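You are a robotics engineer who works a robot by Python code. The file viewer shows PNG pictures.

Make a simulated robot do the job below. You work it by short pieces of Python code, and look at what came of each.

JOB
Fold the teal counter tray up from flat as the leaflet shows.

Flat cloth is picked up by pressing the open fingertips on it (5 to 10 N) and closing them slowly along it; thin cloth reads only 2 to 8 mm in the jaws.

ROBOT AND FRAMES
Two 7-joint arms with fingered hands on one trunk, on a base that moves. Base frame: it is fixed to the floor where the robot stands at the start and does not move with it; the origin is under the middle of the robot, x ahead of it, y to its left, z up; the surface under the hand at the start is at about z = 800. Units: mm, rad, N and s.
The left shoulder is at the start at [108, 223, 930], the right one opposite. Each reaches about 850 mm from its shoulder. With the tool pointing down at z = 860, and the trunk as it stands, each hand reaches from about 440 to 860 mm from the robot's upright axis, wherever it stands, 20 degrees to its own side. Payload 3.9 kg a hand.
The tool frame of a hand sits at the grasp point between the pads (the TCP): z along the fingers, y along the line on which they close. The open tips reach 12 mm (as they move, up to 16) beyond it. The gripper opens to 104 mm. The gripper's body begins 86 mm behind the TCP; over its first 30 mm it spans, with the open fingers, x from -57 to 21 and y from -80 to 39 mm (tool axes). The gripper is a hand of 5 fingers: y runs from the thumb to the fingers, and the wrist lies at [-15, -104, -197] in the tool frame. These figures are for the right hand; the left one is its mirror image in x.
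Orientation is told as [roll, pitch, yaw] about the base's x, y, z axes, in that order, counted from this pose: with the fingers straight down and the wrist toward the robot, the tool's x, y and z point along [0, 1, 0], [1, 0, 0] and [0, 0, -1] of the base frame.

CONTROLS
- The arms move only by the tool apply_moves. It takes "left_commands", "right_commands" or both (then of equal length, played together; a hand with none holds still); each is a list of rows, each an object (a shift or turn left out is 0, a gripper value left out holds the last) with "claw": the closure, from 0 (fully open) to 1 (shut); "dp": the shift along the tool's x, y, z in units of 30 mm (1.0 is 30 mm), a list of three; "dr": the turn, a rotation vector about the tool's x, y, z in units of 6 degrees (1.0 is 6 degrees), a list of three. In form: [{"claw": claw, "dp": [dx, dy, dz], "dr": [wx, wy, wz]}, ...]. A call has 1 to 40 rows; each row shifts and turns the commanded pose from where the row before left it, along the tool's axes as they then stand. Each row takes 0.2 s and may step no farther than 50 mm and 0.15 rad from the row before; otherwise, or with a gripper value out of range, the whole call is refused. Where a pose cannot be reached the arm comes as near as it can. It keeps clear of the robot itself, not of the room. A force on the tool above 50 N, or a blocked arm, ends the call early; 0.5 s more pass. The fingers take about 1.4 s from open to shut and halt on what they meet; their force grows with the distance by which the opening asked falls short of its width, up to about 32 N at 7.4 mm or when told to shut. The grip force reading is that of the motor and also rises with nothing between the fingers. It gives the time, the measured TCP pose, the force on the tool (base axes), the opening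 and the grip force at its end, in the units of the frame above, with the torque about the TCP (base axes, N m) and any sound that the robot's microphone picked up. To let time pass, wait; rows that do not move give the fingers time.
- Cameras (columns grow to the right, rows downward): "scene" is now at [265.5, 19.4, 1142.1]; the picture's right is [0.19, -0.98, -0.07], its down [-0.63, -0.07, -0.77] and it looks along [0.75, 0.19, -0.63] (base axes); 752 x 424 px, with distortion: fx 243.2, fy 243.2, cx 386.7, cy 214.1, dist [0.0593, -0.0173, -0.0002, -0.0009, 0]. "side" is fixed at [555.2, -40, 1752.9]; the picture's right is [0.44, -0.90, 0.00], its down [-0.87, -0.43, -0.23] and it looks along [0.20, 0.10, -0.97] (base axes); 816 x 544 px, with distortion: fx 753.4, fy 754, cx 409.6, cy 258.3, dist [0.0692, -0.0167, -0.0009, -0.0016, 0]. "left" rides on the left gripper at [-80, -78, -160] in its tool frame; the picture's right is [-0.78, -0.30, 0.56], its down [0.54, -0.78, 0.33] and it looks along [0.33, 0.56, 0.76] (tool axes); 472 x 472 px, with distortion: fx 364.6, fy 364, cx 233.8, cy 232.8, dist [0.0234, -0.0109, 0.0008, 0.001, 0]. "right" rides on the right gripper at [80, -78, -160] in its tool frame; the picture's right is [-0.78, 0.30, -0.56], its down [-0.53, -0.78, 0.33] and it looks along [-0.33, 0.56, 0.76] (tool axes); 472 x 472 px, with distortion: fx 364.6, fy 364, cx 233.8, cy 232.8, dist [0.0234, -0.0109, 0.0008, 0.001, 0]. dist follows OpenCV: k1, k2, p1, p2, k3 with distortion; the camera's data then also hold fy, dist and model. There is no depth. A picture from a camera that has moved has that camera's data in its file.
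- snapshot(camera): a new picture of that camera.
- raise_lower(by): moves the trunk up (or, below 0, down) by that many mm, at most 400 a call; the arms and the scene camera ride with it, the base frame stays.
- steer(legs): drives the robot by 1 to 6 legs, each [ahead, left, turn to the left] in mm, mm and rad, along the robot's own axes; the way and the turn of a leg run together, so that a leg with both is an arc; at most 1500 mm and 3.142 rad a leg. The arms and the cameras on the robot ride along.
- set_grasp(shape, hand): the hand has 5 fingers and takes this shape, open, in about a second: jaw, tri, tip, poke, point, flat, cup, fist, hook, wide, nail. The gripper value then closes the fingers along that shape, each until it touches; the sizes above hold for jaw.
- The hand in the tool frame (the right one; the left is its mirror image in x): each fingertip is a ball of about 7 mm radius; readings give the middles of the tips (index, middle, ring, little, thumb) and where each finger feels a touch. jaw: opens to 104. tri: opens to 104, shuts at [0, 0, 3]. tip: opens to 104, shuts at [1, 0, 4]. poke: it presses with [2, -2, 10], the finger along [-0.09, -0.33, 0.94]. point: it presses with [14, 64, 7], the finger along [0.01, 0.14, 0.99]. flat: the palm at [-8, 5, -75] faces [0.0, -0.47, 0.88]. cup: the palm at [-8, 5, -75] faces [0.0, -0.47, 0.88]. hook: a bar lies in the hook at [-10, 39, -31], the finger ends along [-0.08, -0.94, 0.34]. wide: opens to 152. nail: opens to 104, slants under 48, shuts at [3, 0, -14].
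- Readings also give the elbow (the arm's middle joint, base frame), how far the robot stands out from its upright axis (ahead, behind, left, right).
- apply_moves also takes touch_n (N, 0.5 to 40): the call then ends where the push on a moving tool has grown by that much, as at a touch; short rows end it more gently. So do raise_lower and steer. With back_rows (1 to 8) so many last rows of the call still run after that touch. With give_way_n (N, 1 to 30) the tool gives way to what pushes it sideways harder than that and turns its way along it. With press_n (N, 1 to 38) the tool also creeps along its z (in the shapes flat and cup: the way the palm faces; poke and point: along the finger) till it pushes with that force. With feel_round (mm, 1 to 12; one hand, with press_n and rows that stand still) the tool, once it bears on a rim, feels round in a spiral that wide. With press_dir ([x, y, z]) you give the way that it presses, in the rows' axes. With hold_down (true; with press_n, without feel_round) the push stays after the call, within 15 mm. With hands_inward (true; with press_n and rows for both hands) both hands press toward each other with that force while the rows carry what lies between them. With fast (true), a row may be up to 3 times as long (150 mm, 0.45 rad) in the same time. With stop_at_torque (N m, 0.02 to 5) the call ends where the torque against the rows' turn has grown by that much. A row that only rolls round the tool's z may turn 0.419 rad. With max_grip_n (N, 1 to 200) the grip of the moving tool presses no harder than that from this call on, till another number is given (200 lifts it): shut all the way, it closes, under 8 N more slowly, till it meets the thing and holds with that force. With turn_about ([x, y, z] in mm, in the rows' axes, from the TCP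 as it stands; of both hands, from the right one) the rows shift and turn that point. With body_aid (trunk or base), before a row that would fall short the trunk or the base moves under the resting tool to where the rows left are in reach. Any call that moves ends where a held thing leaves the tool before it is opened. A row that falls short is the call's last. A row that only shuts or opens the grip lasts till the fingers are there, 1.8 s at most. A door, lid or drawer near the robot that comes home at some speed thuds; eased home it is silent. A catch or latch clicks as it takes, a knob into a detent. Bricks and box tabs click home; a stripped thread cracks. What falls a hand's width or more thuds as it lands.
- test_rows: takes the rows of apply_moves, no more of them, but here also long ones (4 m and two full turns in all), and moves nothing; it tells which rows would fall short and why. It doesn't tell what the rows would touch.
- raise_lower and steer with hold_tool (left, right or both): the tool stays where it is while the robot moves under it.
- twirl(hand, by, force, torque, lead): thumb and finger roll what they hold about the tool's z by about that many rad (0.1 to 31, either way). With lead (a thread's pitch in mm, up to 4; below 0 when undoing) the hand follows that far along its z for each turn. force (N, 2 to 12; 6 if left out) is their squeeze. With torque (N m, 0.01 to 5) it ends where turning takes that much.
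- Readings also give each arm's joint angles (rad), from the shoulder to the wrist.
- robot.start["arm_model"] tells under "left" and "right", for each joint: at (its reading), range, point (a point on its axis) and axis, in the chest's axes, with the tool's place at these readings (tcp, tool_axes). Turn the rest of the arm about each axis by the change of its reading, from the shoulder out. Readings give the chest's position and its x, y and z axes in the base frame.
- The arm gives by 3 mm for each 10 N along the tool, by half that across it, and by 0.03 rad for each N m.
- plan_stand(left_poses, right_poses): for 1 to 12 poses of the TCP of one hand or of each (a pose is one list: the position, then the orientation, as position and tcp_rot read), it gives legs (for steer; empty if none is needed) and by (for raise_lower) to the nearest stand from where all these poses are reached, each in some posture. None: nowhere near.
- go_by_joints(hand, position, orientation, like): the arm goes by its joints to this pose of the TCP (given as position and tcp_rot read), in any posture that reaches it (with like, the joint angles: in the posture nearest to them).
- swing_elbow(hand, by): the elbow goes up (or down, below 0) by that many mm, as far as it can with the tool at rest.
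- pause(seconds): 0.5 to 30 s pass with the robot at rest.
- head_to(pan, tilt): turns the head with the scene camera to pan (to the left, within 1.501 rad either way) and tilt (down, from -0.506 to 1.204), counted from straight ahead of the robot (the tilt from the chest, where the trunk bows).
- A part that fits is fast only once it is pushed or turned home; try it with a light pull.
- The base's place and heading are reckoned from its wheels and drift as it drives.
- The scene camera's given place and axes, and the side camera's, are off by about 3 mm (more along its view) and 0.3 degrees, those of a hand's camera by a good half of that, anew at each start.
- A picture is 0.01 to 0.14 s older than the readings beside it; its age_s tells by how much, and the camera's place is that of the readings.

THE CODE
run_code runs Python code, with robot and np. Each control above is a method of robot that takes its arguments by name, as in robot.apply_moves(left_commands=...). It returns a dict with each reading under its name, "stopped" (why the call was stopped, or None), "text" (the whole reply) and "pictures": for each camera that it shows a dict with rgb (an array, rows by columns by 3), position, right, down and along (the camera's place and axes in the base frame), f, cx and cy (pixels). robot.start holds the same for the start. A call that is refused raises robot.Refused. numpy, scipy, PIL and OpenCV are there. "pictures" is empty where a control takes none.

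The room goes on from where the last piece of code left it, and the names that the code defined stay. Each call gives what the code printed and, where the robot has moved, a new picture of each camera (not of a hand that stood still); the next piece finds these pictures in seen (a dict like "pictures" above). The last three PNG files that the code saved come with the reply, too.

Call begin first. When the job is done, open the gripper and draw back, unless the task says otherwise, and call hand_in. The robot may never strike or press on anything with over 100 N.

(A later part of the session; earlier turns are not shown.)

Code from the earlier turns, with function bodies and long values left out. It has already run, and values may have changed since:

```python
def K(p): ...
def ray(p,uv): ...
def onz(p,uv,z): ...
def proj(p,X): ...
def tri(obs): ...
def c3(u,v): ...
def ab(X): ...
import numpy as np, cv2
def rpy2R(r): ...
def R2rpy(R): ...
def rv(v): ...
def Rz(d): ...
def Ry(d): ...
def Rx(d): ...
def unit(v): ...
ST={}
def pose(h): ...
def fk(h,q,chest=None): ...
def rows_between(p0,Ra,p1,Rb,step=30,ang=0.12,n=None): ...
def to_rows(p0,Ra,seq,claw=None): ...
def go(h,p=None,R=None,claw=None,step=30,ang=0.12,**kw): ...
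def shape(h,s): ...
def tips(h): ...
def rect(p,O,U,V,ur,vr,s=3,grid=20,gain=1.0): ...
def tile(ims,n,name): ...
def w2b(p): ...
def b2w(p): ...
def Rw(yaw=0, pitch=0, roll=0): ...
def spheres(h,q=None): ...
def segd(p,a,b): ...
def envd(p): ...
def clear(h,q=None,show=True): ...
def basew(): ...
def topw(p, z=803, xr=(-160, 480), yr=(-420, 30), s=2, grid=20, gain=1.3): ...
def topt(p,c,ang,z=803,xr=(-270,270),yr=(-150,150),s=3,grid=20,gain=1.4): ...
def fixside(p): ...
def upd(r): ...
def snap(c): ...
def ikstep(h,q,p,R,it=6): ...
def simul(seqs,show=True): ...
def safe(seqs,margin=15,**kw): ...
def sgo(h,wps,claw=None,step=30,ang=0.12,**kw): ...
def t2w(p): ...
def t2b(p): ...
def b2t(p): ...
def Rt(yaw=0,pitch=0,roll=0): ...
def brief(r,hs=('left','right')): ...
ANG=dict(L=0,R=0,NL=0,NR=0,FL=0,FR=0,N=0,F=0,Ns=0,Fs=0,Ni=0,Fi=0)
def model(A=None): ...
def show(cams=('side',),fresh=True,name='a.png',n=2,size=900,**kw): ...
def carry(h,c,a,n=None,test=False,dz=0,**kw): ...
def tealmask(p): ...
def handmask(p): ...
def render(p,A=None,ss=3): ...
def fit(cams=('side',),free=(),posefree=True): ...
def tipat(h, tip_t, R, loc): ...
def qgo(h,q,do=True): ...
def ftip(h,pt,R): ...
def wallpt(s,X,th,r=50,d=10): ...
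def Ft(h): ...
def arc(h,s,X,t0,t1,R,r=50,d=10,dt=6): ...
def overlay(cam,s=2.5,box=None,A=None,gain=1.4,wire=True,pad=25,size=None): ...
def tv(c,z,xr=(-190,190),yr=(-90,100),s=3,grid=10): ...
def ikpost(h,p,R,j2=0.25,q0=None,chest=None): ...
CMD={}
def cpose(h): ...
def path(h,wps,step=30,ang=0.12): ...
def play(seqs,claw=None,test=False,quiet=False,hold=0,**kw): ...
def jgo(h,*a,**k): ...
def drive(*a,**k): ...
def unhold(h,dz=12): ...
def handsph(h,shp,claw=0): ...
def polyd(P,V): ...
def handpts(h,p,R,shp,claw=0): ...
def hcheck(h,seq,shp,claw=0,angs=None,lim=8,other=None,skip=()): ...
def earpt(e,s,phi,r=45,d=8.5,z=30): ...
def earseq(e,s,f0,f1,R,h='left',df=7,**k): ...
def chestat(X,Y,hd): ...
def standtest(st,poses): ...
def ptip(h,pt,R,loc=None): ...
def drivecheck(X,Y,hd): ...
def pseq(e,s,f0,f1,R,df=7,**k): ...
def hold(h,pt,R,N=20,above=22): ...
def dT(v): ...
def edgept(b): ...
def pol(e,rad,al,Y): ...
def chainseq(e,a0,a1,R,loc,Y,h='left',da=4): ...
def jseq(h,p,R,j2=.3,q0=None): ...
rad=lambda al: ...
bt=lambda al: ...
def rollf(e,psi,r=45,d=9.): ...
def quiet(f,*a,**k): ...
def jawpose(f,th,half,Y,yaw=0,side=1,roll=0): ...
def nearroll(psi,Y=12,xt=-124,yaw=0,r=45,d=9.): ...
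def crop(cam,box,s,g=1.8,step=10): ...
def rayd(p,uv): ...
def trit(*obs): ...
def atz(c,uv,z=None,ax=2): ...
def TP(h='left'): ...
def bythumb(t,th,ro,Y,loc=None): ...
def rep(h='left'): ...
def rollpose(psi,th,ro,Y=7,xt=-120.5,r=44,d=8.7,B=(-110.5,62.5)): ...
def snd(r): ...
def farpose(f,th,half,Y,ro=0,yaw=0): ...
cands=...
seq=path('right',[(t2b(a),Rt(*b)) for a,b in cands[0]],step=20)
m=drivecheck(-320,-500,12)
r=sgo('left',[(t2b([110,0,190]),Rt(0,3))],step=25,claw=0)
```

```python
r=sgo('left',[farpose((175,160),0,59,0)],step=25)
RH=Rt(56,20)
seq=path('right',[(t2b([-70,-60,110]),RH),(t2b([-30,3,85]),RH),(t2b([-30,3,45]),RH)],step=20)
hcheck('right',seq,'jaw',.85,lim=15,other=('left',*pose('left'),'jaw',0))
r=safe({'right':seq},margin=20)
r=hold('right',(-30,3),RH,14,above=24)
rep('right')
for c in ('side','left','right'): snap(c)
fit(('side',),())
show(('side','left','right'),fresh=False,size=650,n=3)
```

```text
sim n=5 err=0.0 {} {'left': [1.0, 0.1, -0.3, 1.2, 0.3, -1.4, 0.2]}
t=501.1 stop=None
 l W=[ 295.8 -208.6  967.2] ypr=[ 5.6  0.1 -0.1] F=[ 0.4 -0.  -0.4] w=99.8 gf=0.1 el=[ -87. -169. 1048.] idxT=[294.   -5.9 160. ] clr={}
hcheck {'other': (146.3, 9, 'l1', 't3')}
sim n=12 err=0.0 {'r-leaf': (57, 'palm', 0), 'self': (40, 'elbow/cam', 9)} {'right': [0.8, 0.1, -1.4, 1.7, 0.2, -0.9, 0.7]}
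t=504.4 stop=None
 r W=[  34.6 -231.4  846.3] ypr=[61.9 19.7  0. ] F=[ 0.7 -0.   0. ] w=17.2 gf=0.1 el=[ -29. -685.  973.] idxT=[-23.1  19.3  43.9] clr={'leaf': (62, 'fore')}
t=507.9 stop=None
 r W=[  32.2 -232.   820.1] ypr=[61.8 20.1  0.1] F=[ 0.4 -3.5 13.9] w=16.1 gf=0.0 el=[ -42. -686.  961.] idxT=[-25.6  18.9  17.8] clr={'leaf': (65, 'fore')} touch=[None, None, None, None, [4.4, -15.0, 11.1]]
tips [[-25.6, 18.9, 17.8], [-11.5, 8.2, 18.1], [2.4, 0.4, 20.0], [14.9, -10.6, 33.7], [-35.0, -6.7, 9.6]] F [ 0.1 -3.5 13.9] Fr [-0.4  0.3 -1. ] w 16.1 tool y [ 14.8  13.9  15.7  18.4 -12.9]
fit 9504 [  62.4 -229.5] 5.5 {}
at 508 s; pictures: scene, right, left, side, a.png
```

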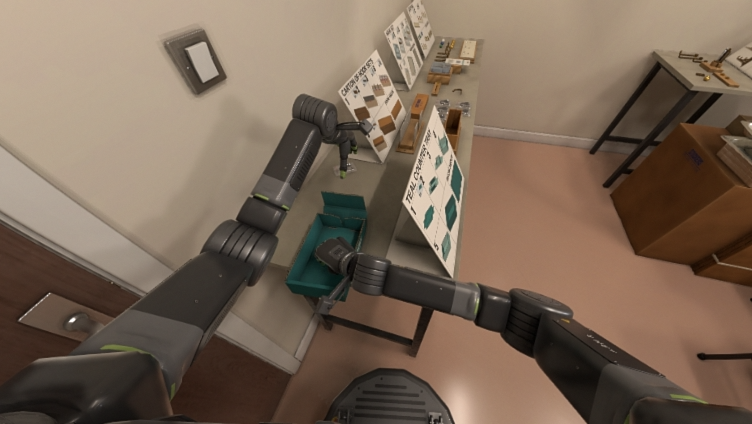

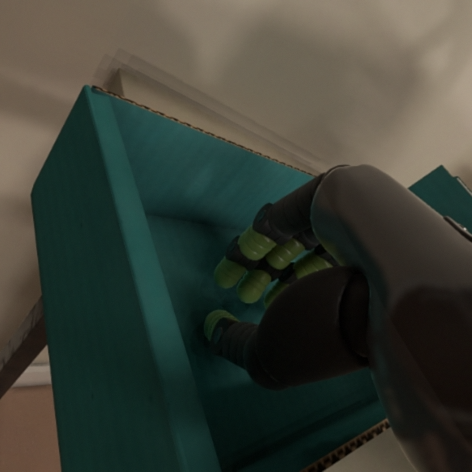

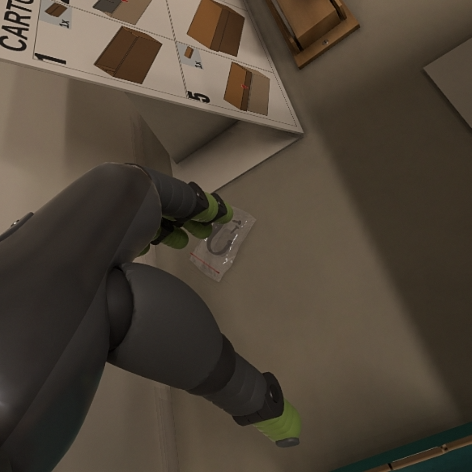

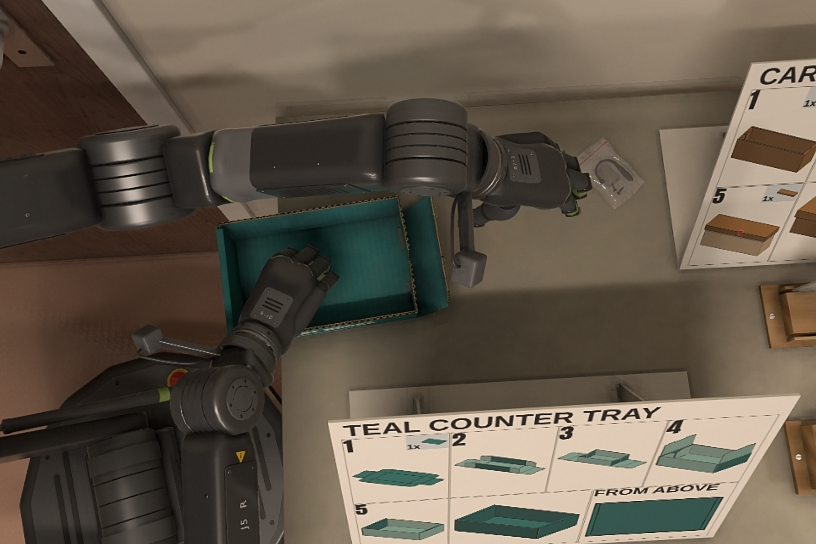

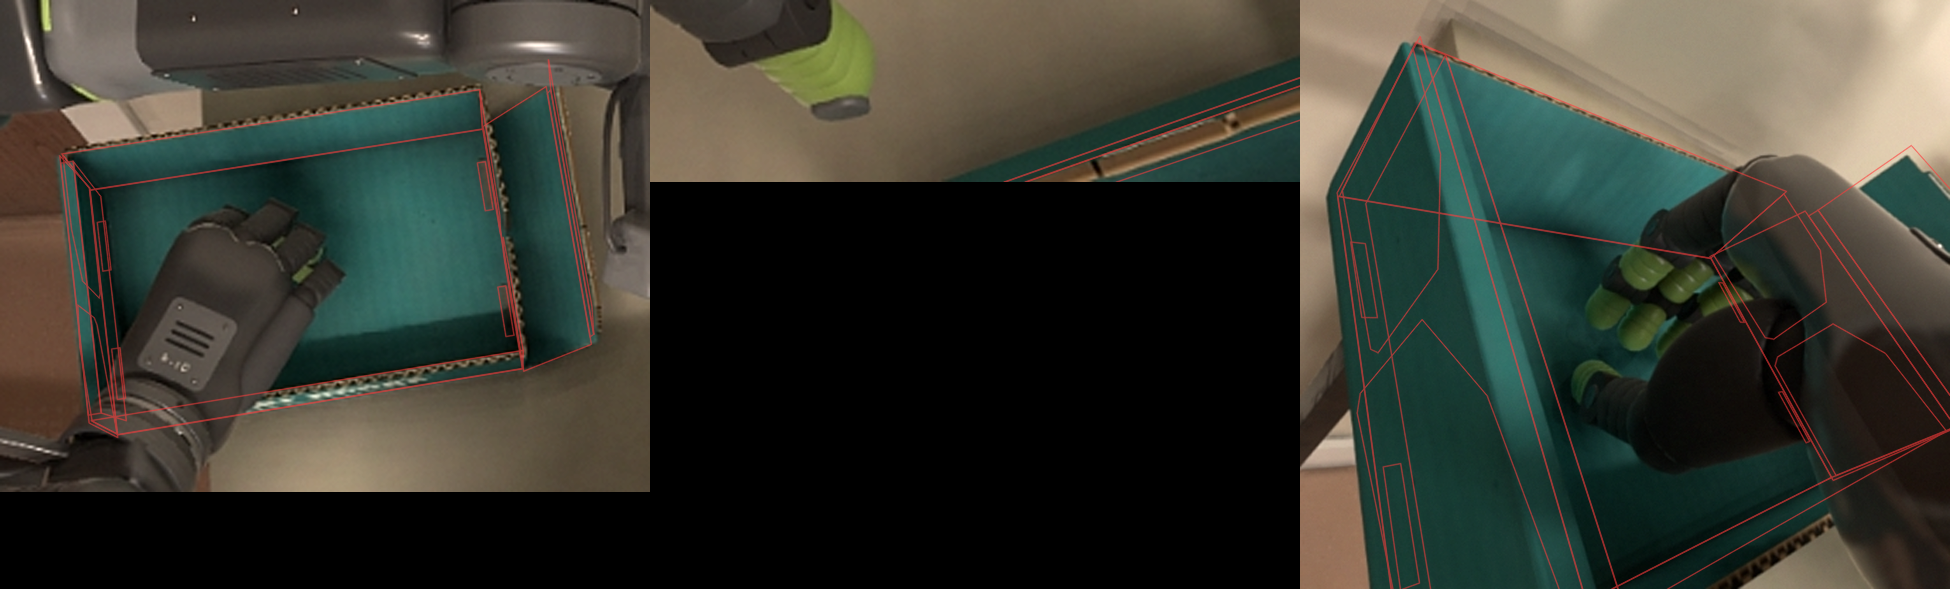

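```python
seq=path('left',[farpose((170,103),0,59,0)],step=15)
r=safe({'left':seq},touch_n=5)
wp=[(160,104),(150,107),(140,109),(130,110.5),(118,111),(106,111),(94,110),(84,108)]
seq=[farpose(f,0,59,0) for f in wp]
if not r['stopped']:
    r=safe({'left':seq},touch_n=6)
rep();snd(r)
ANG.update(F=90,Fs=22,Fi=22)
show(('side','left','right'),size=650,n=3)
```

```text
sim n=4 err=0.2 {'self': (54, 'elbow/cam', 3)} {'left': [0.9, 0.2, -0.5, 1.1, 0.4, -1.3, 0.2]}
t=510.7 stop=None
 l W=[ 293.6 -208.   909.3] ypr=[ 5.6  0.1 -0.1] F=[0.5 0.2 0.1] w=99.8 gf=0.0 el=[-101. -171. 1021.] idxT=[290.3  -6.7 102.1] clr={}
sim n=8 err=0.3 {'l-wall': (75, 'elbow', 7), 'l-handle': (52, 'elbow', 7), 'l-leaf': (78, 'cam', 7), 'self': (53, 'elbow/cam', 0)} {'left': [0.7, 0.3, -0.4, 1.6, 0.4, -1.5, 0.3]}
t=514.7 stop=None
 l W=[ 206.2 -215.5  914.6] ypr=[ 5.6  0.1 -0.1] F=[0.9 0.1 0.4] w=101.0 gf=0.2 el=[-162. -139.  978.] idxT=[202.6  -5.8 107.4] clr={'handle': (49, 'elbow')} touch=[None, None, None, None, [-2.7, -71.8, 1.9]]
tips [[202.6, -5.8, 107.4], [203.6, 11.3, 106.3], [204.0, 28.9, 111.0], [201.9, 43.8, 130.4], [81.5, 0.5, 110.6]] F [0.9 0.  0.4] Fr [ 2.1  0.1 13.9] w 101.0 tool y [ 58.1  59.2  59.6  57.6 -63. ]
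SOUND []
at 515 s; pictures: scene, left, side, a.png
```

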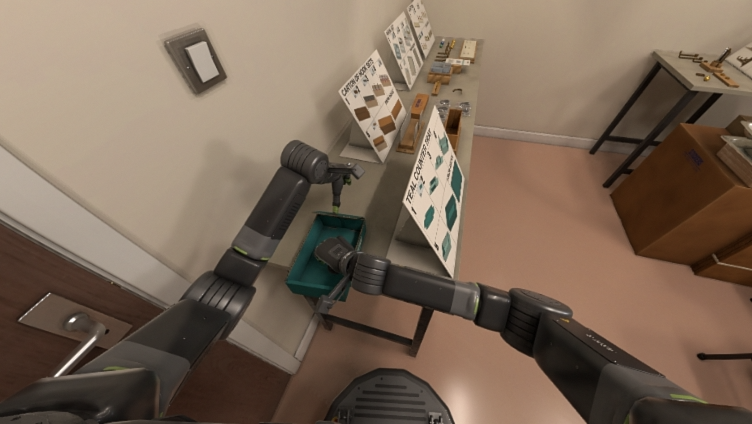

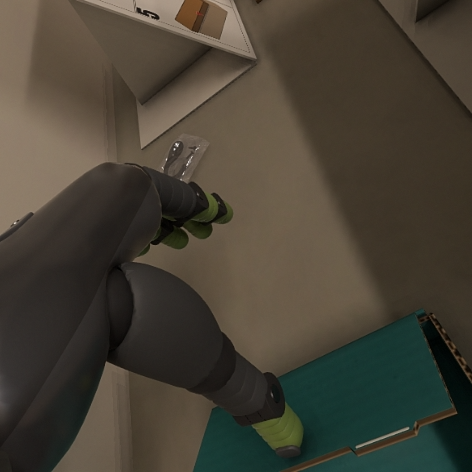

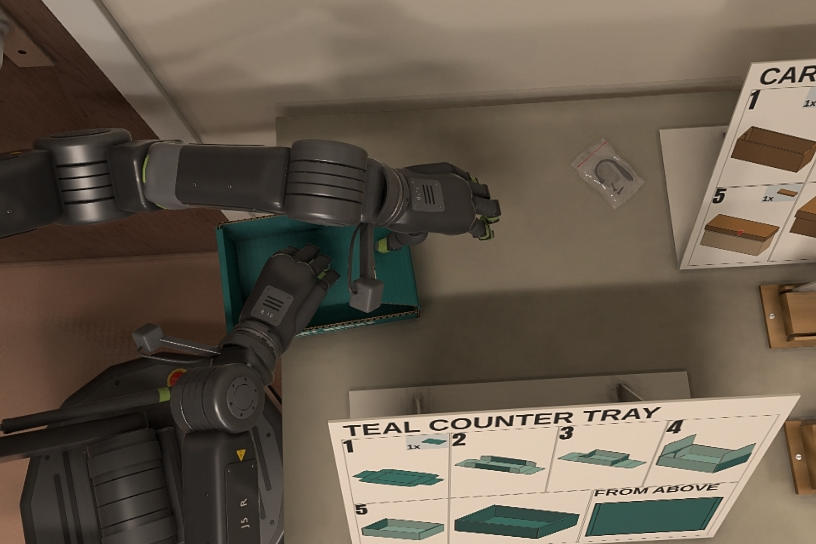

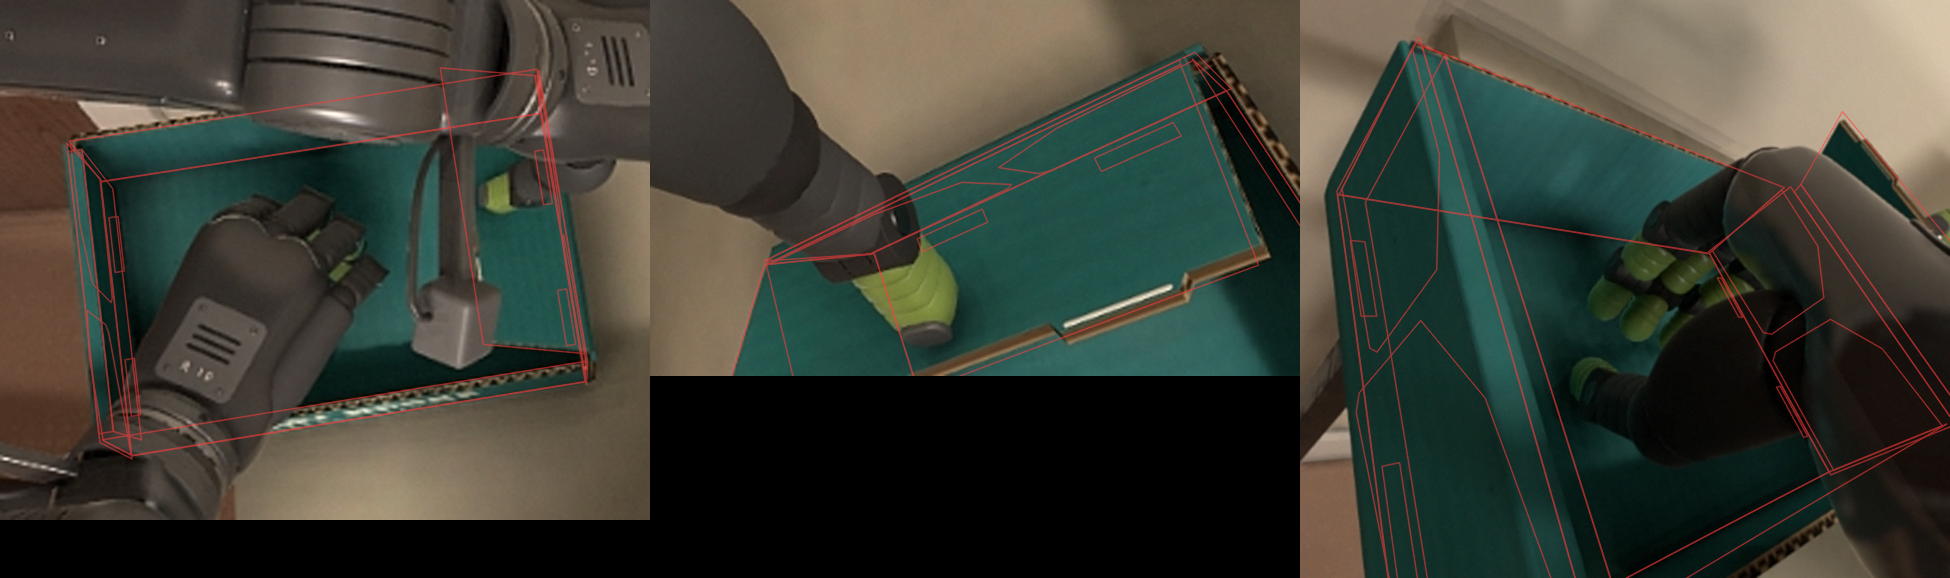

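```python
r=upd(robot.swing_elbow(hand='left',by=-18));CMD.pop('left',None);brief(r,['left'])
def rollpt(psi,r=43,d=9.5,B=(110.5,62.5)):
    s=np.radians((90+psi)/2);p=np.radians(psi)
    f=np.array([-B[0],B[1]])+6.5*np.array([np.cos(s),np.sin(s)])+r*np.array([np.cos(p),np.sin(p)])+d*np.array([-np.sin(p),np.cos(p)])
    return np.array([-f[0],f[1]])
loc=TP()[4]
seq=[bythumb(rollpt(ps_,r_),0,0,0,loc) for ps_,r_ in ((38,47),(30,45.5),(22,44),(14,43),(6,42.5),(-2,42.5),(-10,42.5))]
oth=('right',*pose('right'),'jaw',.85)
hcheck('left',seq,'jaw',0,other=oth,lim=-100)
r=safe({'left':seq},touch_n=6)
rep();snd(r)
ANG.update(F=90,Fs=50,Fi=50)
show(('side','left','right'),size=650,n=3)
```

```text
t=515.8 stop=None
 l W=[ 207.6 -216.5  913.7] ypr=[ 5.6  0.1 -0.2] F=[ 0.9 -0.9  0.4] w=100.6 gf=0.0 el=[-163. -172.  961.] idxT=[203.8  -6.9 106.5] clr={} touch=[None, None, None, None, [-2.6, -72.9, 3.5]]
hcheck {'other': (34.2, 6, 't3', 'l1')}
sim n=7 err=0.1 {'l-handle': (74, 'elbow', 6), 'l-leaf': (74, 'cam', 3), 'self': (46, 'elbow/cam', 0)} {'left': [0.6, 0.2, -0.3, 1.6, 0.2, -1.4, 0.2]}
t=518.2 stop=None
 l W=[ 185.8 -218.4  873.4] ypr=[ 5.6 -0.1 -0.2] F=[ 0.9 -0.   1.6] w=99.8 gf=0.0 el=[-194. -172.  943.] idxT=[182.   -6.8  66.1] clr={} touch=[None, None, None, None, [0.0, -61.4, 6.4]]
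tips [[182.0, -6.8, 66.1], [183.1, 10.3, 65.0], [183.4, 27.9, 69.7], [181.4, 42.8, 89.0], [60.3, -1.0, 70.7]] F [ 0.9 -0.1  1.6] Fr [ 2.2 -0.8 14.8] w 99.8 tool y [ 58.1  59.2  59.6  57.6 -63.6]
SOUND []
at 518 s; pictures: scene, left, side, a.png
```

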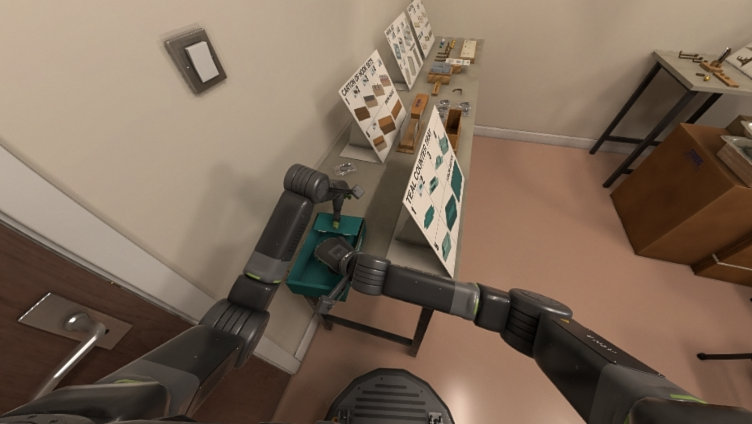

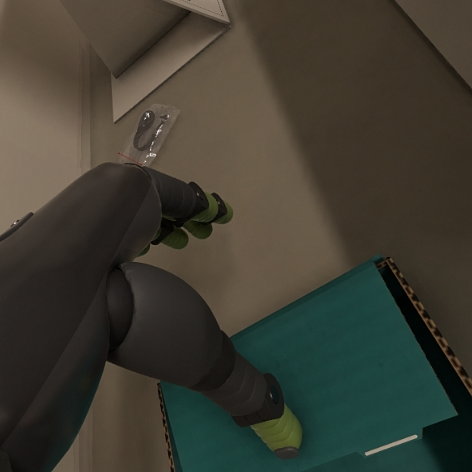

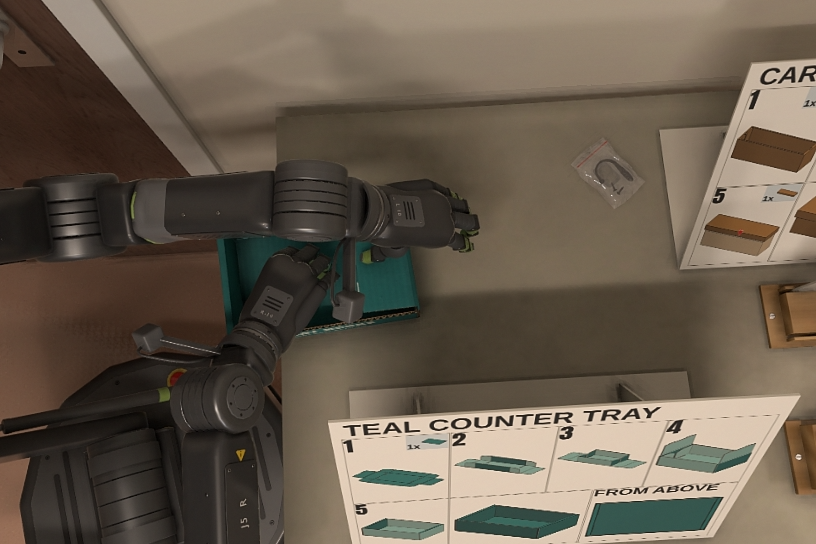

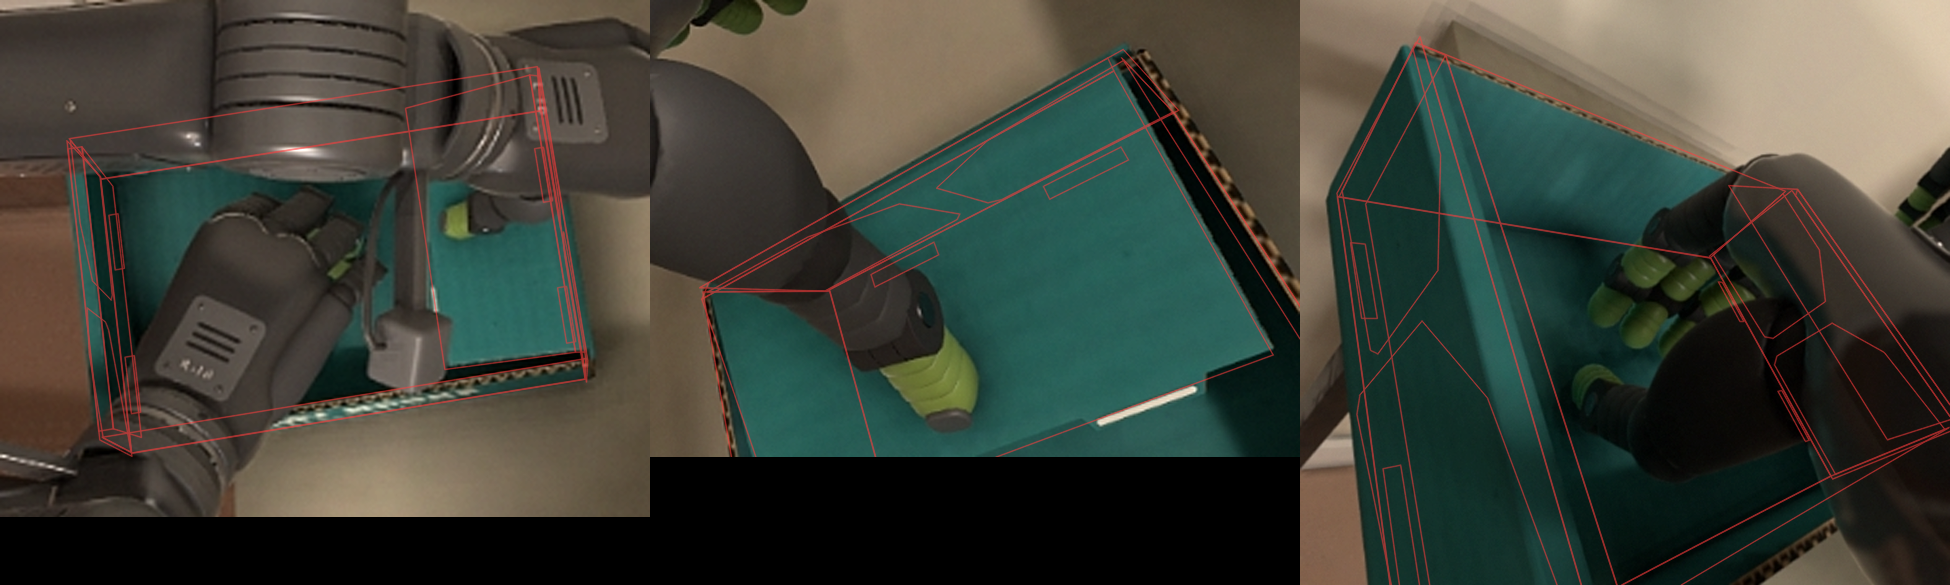

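```python
def stage(psi,c,th=0,r_=42,d_=8.,lead=.6,**kw):
    loc=TP()[4].copy();yt=-(8+52*(1-c));loc2=np.array([loc[0],loc[1]+(yt-loc[1])*lead,loc[2]])
    tgt=bythumb(rollpt(psi,r_,d_),th,0,0,loc2)
    c0=1-ST['left_grip_width']/104
    seq=rows_between(*cpose('left'),*tgt,n=3)
    m,e=quiet(simul,{'left':seq})
    assert m>12 and e<3,(m,e)
    r=play({'left':seq},claw={'left':c},quiet=True,hold=1,touch_n=8,**kw)
    print(psi,c,r['stopped'],'thumb',b2t(tips('left')[4]),'mid',b2t(tips('left')[1]),'w',r['left_grip_width'],'gf',r['left_finger_force'],'F',Ft('left'),[i for i,x in enumerate(r.get('left_touch') or []) if x is not None],r.get('heard'))
    return r
for ps_,c in ((-15,.16),(-21,.3),(-28,.42),(-35,.5)):
    r=stage(ps_,c,max_grip_n=12)
    if r['stopped'] or not (r.get('left_touch') or [None]*5)[4]: break
brief(r,['left'])
ANG.update(F=90,Fs=62,Fi=62)
show(('side','left','scene'),size=650,n=3)
```

```text
-15 0.16 None thumb [77.4 -0.8 59.7] mid [164.3  10.4  60.4] w 85.3 gf 0.0 F [-3.3  0.6  2.7] [4] None
-21 0.3 None thumb [59.8 -0.4 62.1] mid [148.2  10.6  59.9] w 73.2 gf 0.1 F [-0.1 -0.7  1.1] [4] None
-28 0.42 None thumb [66.7  2.  52. ] mid [141.8  12.2  50.9] w 59.4 gf 0.0 F [0.6 0.3 0.9] [4] None
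-35 0.5 None thumb [63.5 -0.3 49.5] mid [132.3  11.   48.2] w 53.2 gf 0.1 F [ 0.4 -0.   1.3] [4] None
t=523.9 stop=None
 l W=[ 161.5 -220.3  856.3] ypr=[ 5.5  0.1 -0.1] F=[0.4 0.  1.3] w=53.2 gf=0.1 el=[-218. -166.  930.] idxT=[132.9  -6.1  48.9] clr={'handle': (69, 'elbow')} touch=[None, None, None, None, [0.4, -33.9, 8.5]]
at 524 s; pictures: scene, left, side, a.png
```

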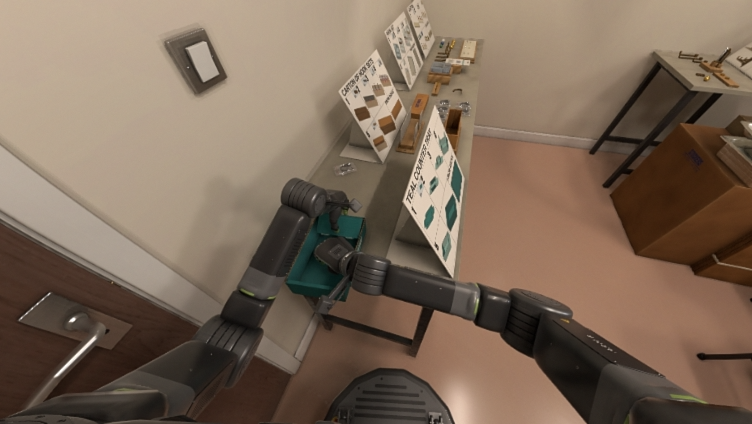

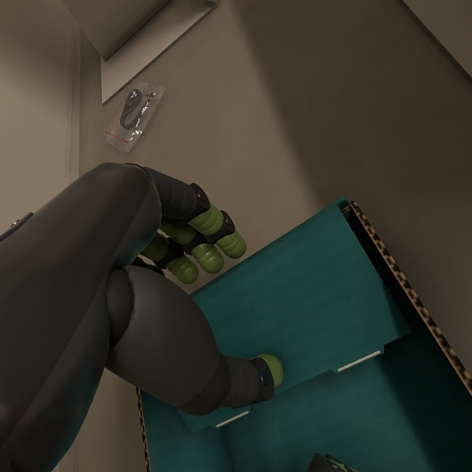

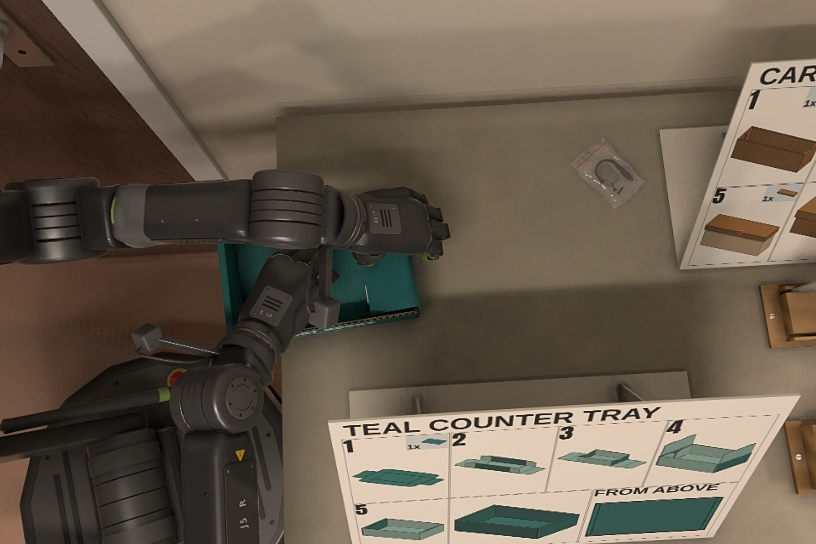

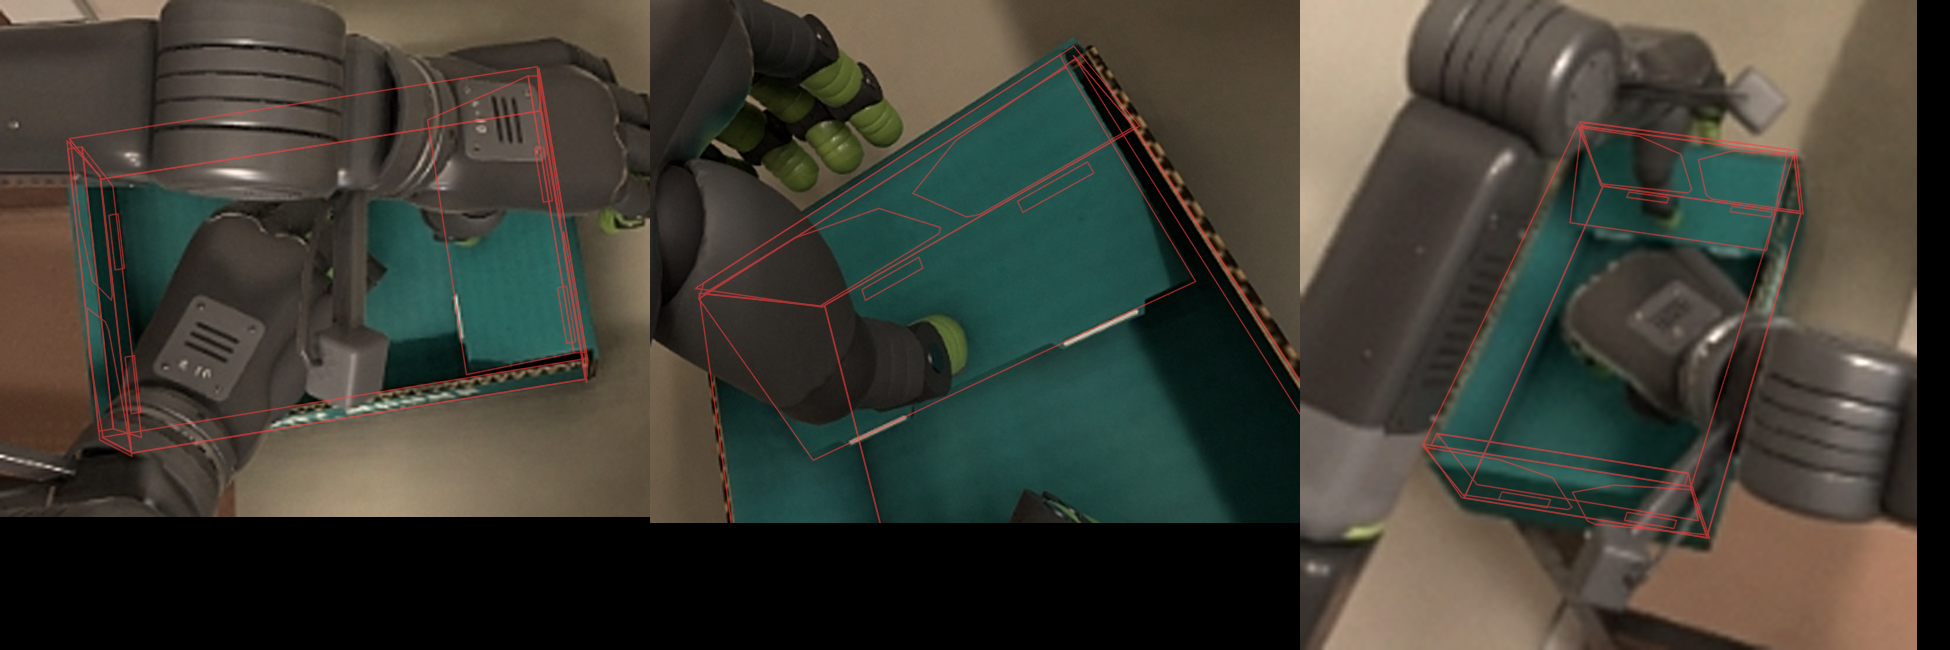

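```python
for ps_,c,th in ((-45,.59,1),(-55,.67,2),(-64,.735,3)):
    r=stage(ps_,c,th,r_=43,lead=.9,max_grip_n=12)
    if r['stopped'] or not (r.get('left_touch') or [None]*5)[4]: break
brief(r,['left']);rep()
ANG.update(F=90,Fs=76,Fi=76)
show(('side','left'),size=900,n=2,gain=1.9)
```

```text
-45 0.59 None thumb [69.7  1.2 41.3] mid [127.2  13.   40.5] w 42.6 gf 0.0 F [ 0.4 -0.4  1.3] [4] None
Traceback (most recent call last):
  File "code114", line 2, in <module>
    r=stage(ps_,c,th,r_=43,lead=.9,max_grip_n=12)
  File "code113", line 7, in stage
    assert m>12 and e<3,(m,e)
           ^^^^^^^^^^^^
AssertionError: (10, np.float64(0.05298190635956941))
at 525 s; pictures: scene, left, side
```

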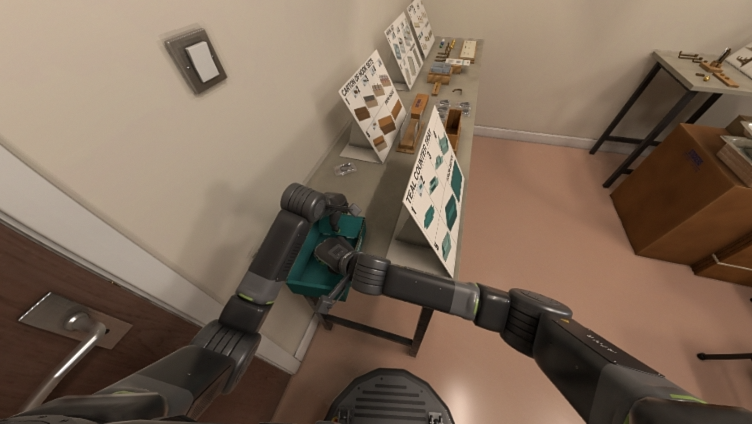

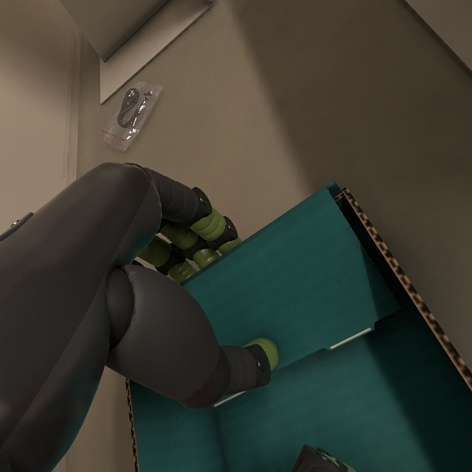

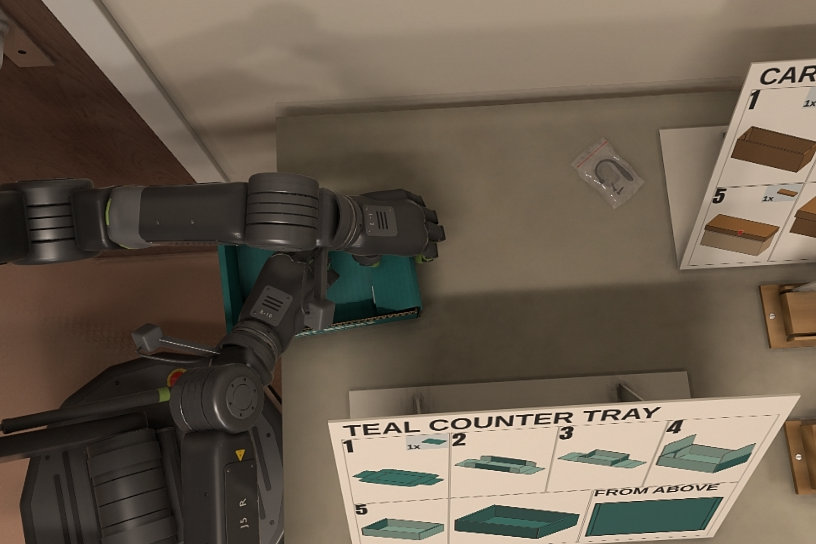

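```python
for th in (2,0,-3,-6,-10):
    seq=rows_between(*cpose('left'),*farpose(rollpt(-55,43,8),th,25,0),n=3)+[farpose((80,26),th,20,0),farpose((96,23),th,11,0)]
    print(th,end=' ');simul({'left':seq})
print(b2t(pose('right')[0]),[ (n,b2t(c),r_) for c,r_,n in spheres('right')[-2:]])
print([ (n,b2t(c),r_) for c,r_,n in spheres('left')[9:]])
```

```text
2 sim n=5 err=0.1 {'l-handle': (71, 'elbow', 0), 'self': (6, 'wrist/palm', 3)} {'left': [0.4, 0.2, -0.3, 1.7, 0.2, -1.3, 0.3]}
0 sim n=5 err=0.1 {'l-handle': (71, 'elbow', 0), 'self': (10, 'wrist/palm', 3)} {'left': [0.5, 0.2, -0.3, 1.6, 0.2, -1.3, 0.2]}
-3 sim n=5 err=0.2 {'l-handle': (71, 'elbow', 0), 'self': (15, 'wrist/palm', 3)} {'left': [0.5, 0.2, -0.3, 1.6, 0.2, -1.4, 0.2]}
-6 sim n=5 err=0.3 {'l-handle': (71, 'elbow', 0), 'self': (18, 'wrist/palm', 0)} {'left': [0.5, 0.2, -0.4, 1.6, 0.3, -1.4, 0.2]}
-10 sim n=5 err=0.1 {'l-handle': (71, 'elbow', 0), 'self': (20, 'wrist/palm', 0)} {'left': [0.6, 0.2, -0.4, 1.5, 0.3, -1.5, 0.2]}
[-30.7   2.6  15.5] [('cam', array([-174. ,  -66.7,  146. ]), 30), ('palm', array([-27.8, -18.4,  86.3]), 48)]
[('fore', array([-281.8,   88. ,  121.9]), 55), ('fore', array([-248.1,   79.1,  136.8]), 55), ('fore', array([-214.5,   70.2,  151.7]), 55), ('fore', array([-180.8,   61.3,  166.6]), 55), ('fore', array([-147.1,   52.4,  181.5]), 55), ('fore', array([-113.4,   43.5,  196.4]), 55), ('fore', array([-79.8,  34.6, 211.4]), 55), ('fore', array([-46.1,  25.7, 226.3]), 55), ('fore', array([-12.4,  16.7, 241.2]), 55), ('wrist', array([-12.4,  16.7, 241.2]), 48), ('wrist', array([ -4.8,  16.7, 231.1]), 48), ('wrist', array([  2.9,  16.7, 221. ]), 48), ('wrist', array([ 10.5,  16.6, 210.8]), 48), ('wrist', array([ 18.2,  16.6, 200.7]), 48), ('wrist', array([ 25.8,  16.5, 190.6]), 48), ('wrist',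 array([ 33.5,  16.5, 180.5]), 48), ('wrist', array([ 41.1,  16.5, 170.4]), 48), ('wrist', array([ 48.8,  16.4, 160.3]), 48), ('elbow', array([-281.8,   88. ,  121.9]), 78), ('cam', array([  9.1, -78.4, 212.4]), 30), ('palm', array([104.8,  16.1, 116.5]), 48)]
at 525 s; pictures: none, as the robot has not moved
```

```python
for ps_,c,th in ((-55,.67,-2),(-64,.735,-3)):
    r=stage(ps_,c,th,r_=43,lead=.9,max_grip_n=12)
    if r['stopped'] or not (r.get('left_touch') or [None]*5)[4]: break
brief(r,['left']);rep()
ANG.update(F=90,Fs=76,Fi=76)
show(('side','left'),size=900,n=2,gain=1.9)
```

```text
-55 0.67 None thumb [80.5  0.2 35.8] mid [119.7  11.5  33.5] w 31.4 gf 4.3 F [ 2.  -0.9  1.6] [0, 1, 2, 3, 4] None
-64 0.735 None thumb [81.   1.4 30.4] mid [119.1  12.3  26.8] w 26.2 gf 1.6 F [2.6 0.5 3.1] [0, 1, 3, 4] None
t=528.3 stop=None
 l W=[ 160.3 -218.7  835.2] ypr=[ 5.5 -2.5 -0.1] F=[2.5 0.8 3.1] w=26.2 gf=1.6 el=[-215. -171.  930.] idxT=[118.7  -4.8  26.7] clr={} touch=[[-6.9, 14.4, 3.5], [11.0, 15.4, 4.5], None, [43.6, 13.6, -12.9], [-0.4, -12.0, 5.5]]
tips [[118.7, -4.8, 26.7], [119.1, 12.3, 26.8], [120.2, 28.6, 30.1], [119.7, 44.3, 43.1], [81.0, 1.4, 30.4]] F [2.6 0.5 3.1] Fr [ 1.3  0.3 14.2] w 26.2 tool y [ 20.4  20.8  21.7  20.6 -17.5]
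at 529 s; pictures: scene, left, side, a.png
```

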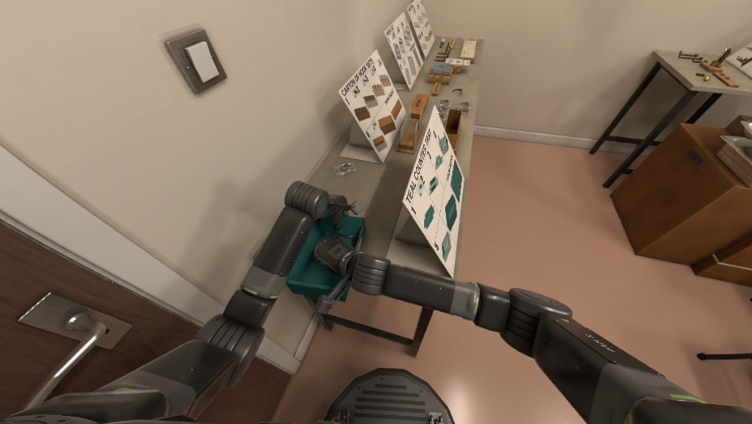

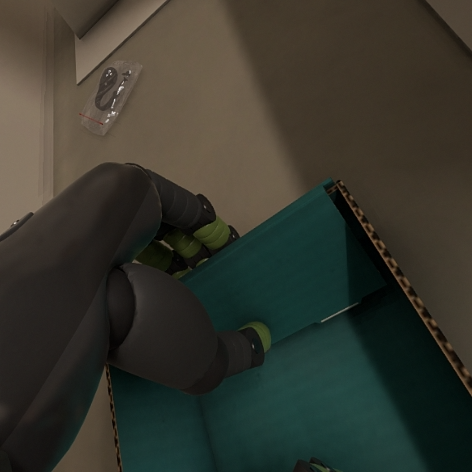

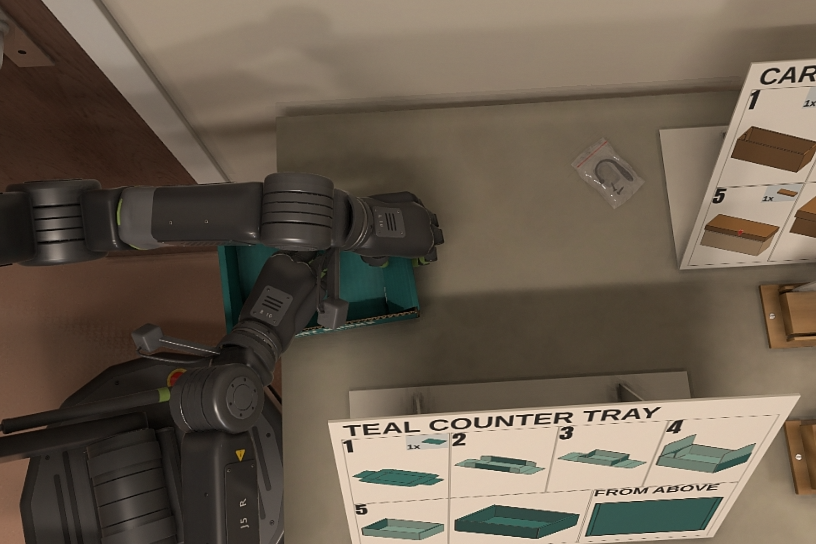

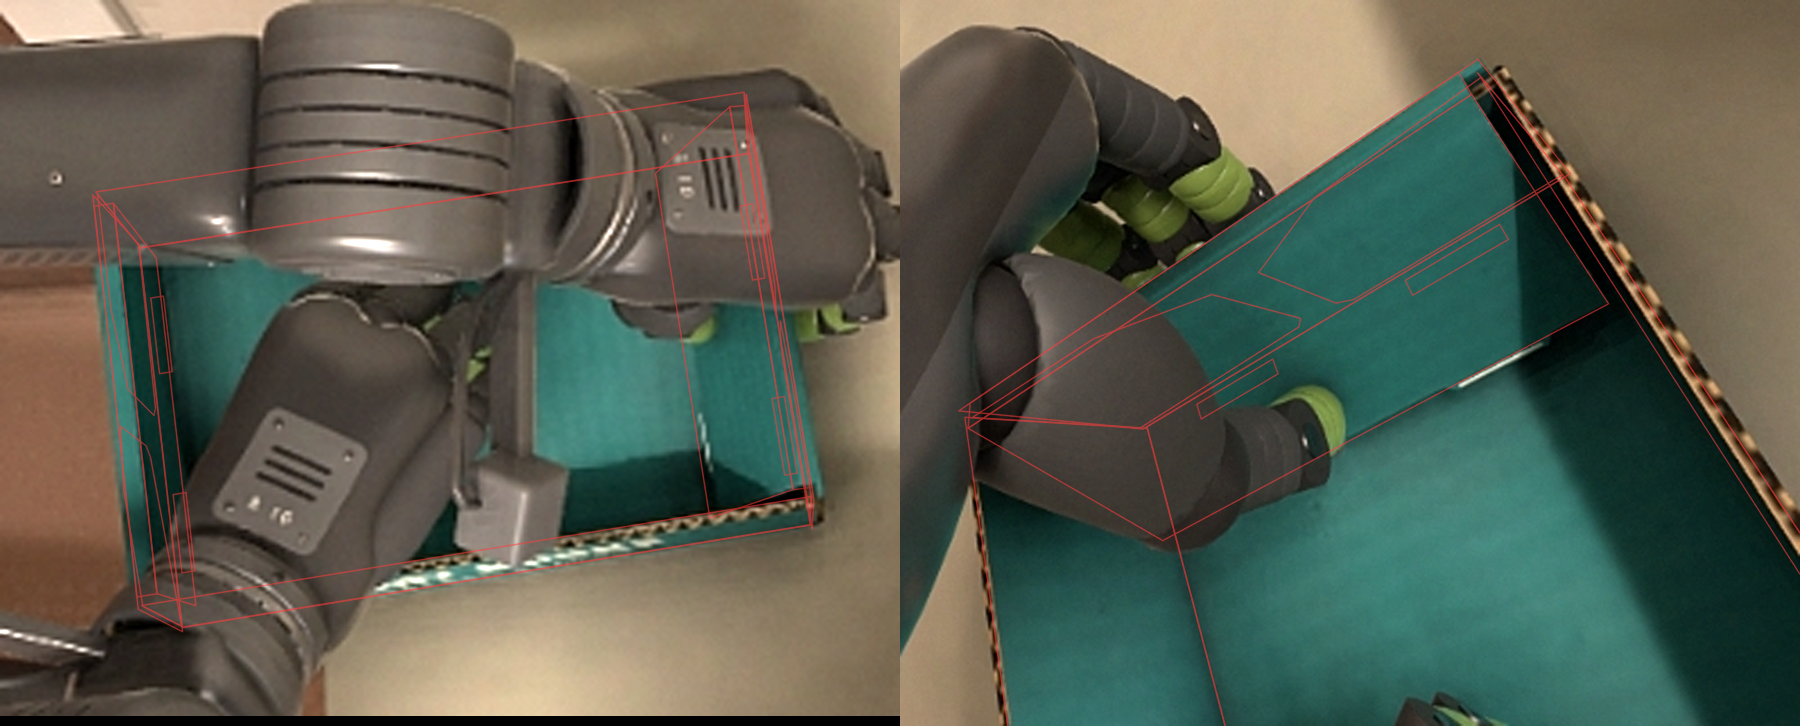

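```python
p,R=cpose('left');lt=np.array([0,15,4.]);t=p+R@lt
seq=[]
for k in range(1,6):
    Rk=Rt(0,-3-.5*k,0);seq.append((t+dT([1.7*k,0,0])-Rk@lt,Rk))
r=play({'left':seq},claw={'left':[.79,.84,.89,.95,1]},max_grip_n=22,hold=4)
rep();snd(r)
ANG.update(F=90,Fs=88,Fi=88)
snap('left');snap('side')
tile([crop('left',(100,130,400,400),3.2,2.4),crop('side',(350,230,450,335),8.2,2.2)],2,'c.png')
```

```text
t=530.7 stop=None
 l W=[ 169.6 -218.5  834.3] ypr=[ 5.4 -5.3  0.3] F=[ 0.4 -0.7  0.4] w=12.1 gf=21.9 el=[-201. -172.  941.] idxT=[119.   -3.4  27. ] clr={} touch=[[-4.3, 7.2, 4.4], [10.0, 6.9, 2.5], [28.2, 7.1, 0.2], None, [0.1, -1.2, 1.1]]
tips [[119.0, -3.4, 27.0], [119.2, 10.0, 26.2], [121.0, 28.5, 30.0], [126.7, 42.7, 41.8], [100.6, 0.7, 30.5]] F [ 0.3 -0.7  0.4] Fr [ 0.9  1.2 14.3] w 12.1 tool y [11.5 11.8 13.2 17.8 -7.1]
SOUND []
at 531 s; pictures: scene, left, side, c.png
```

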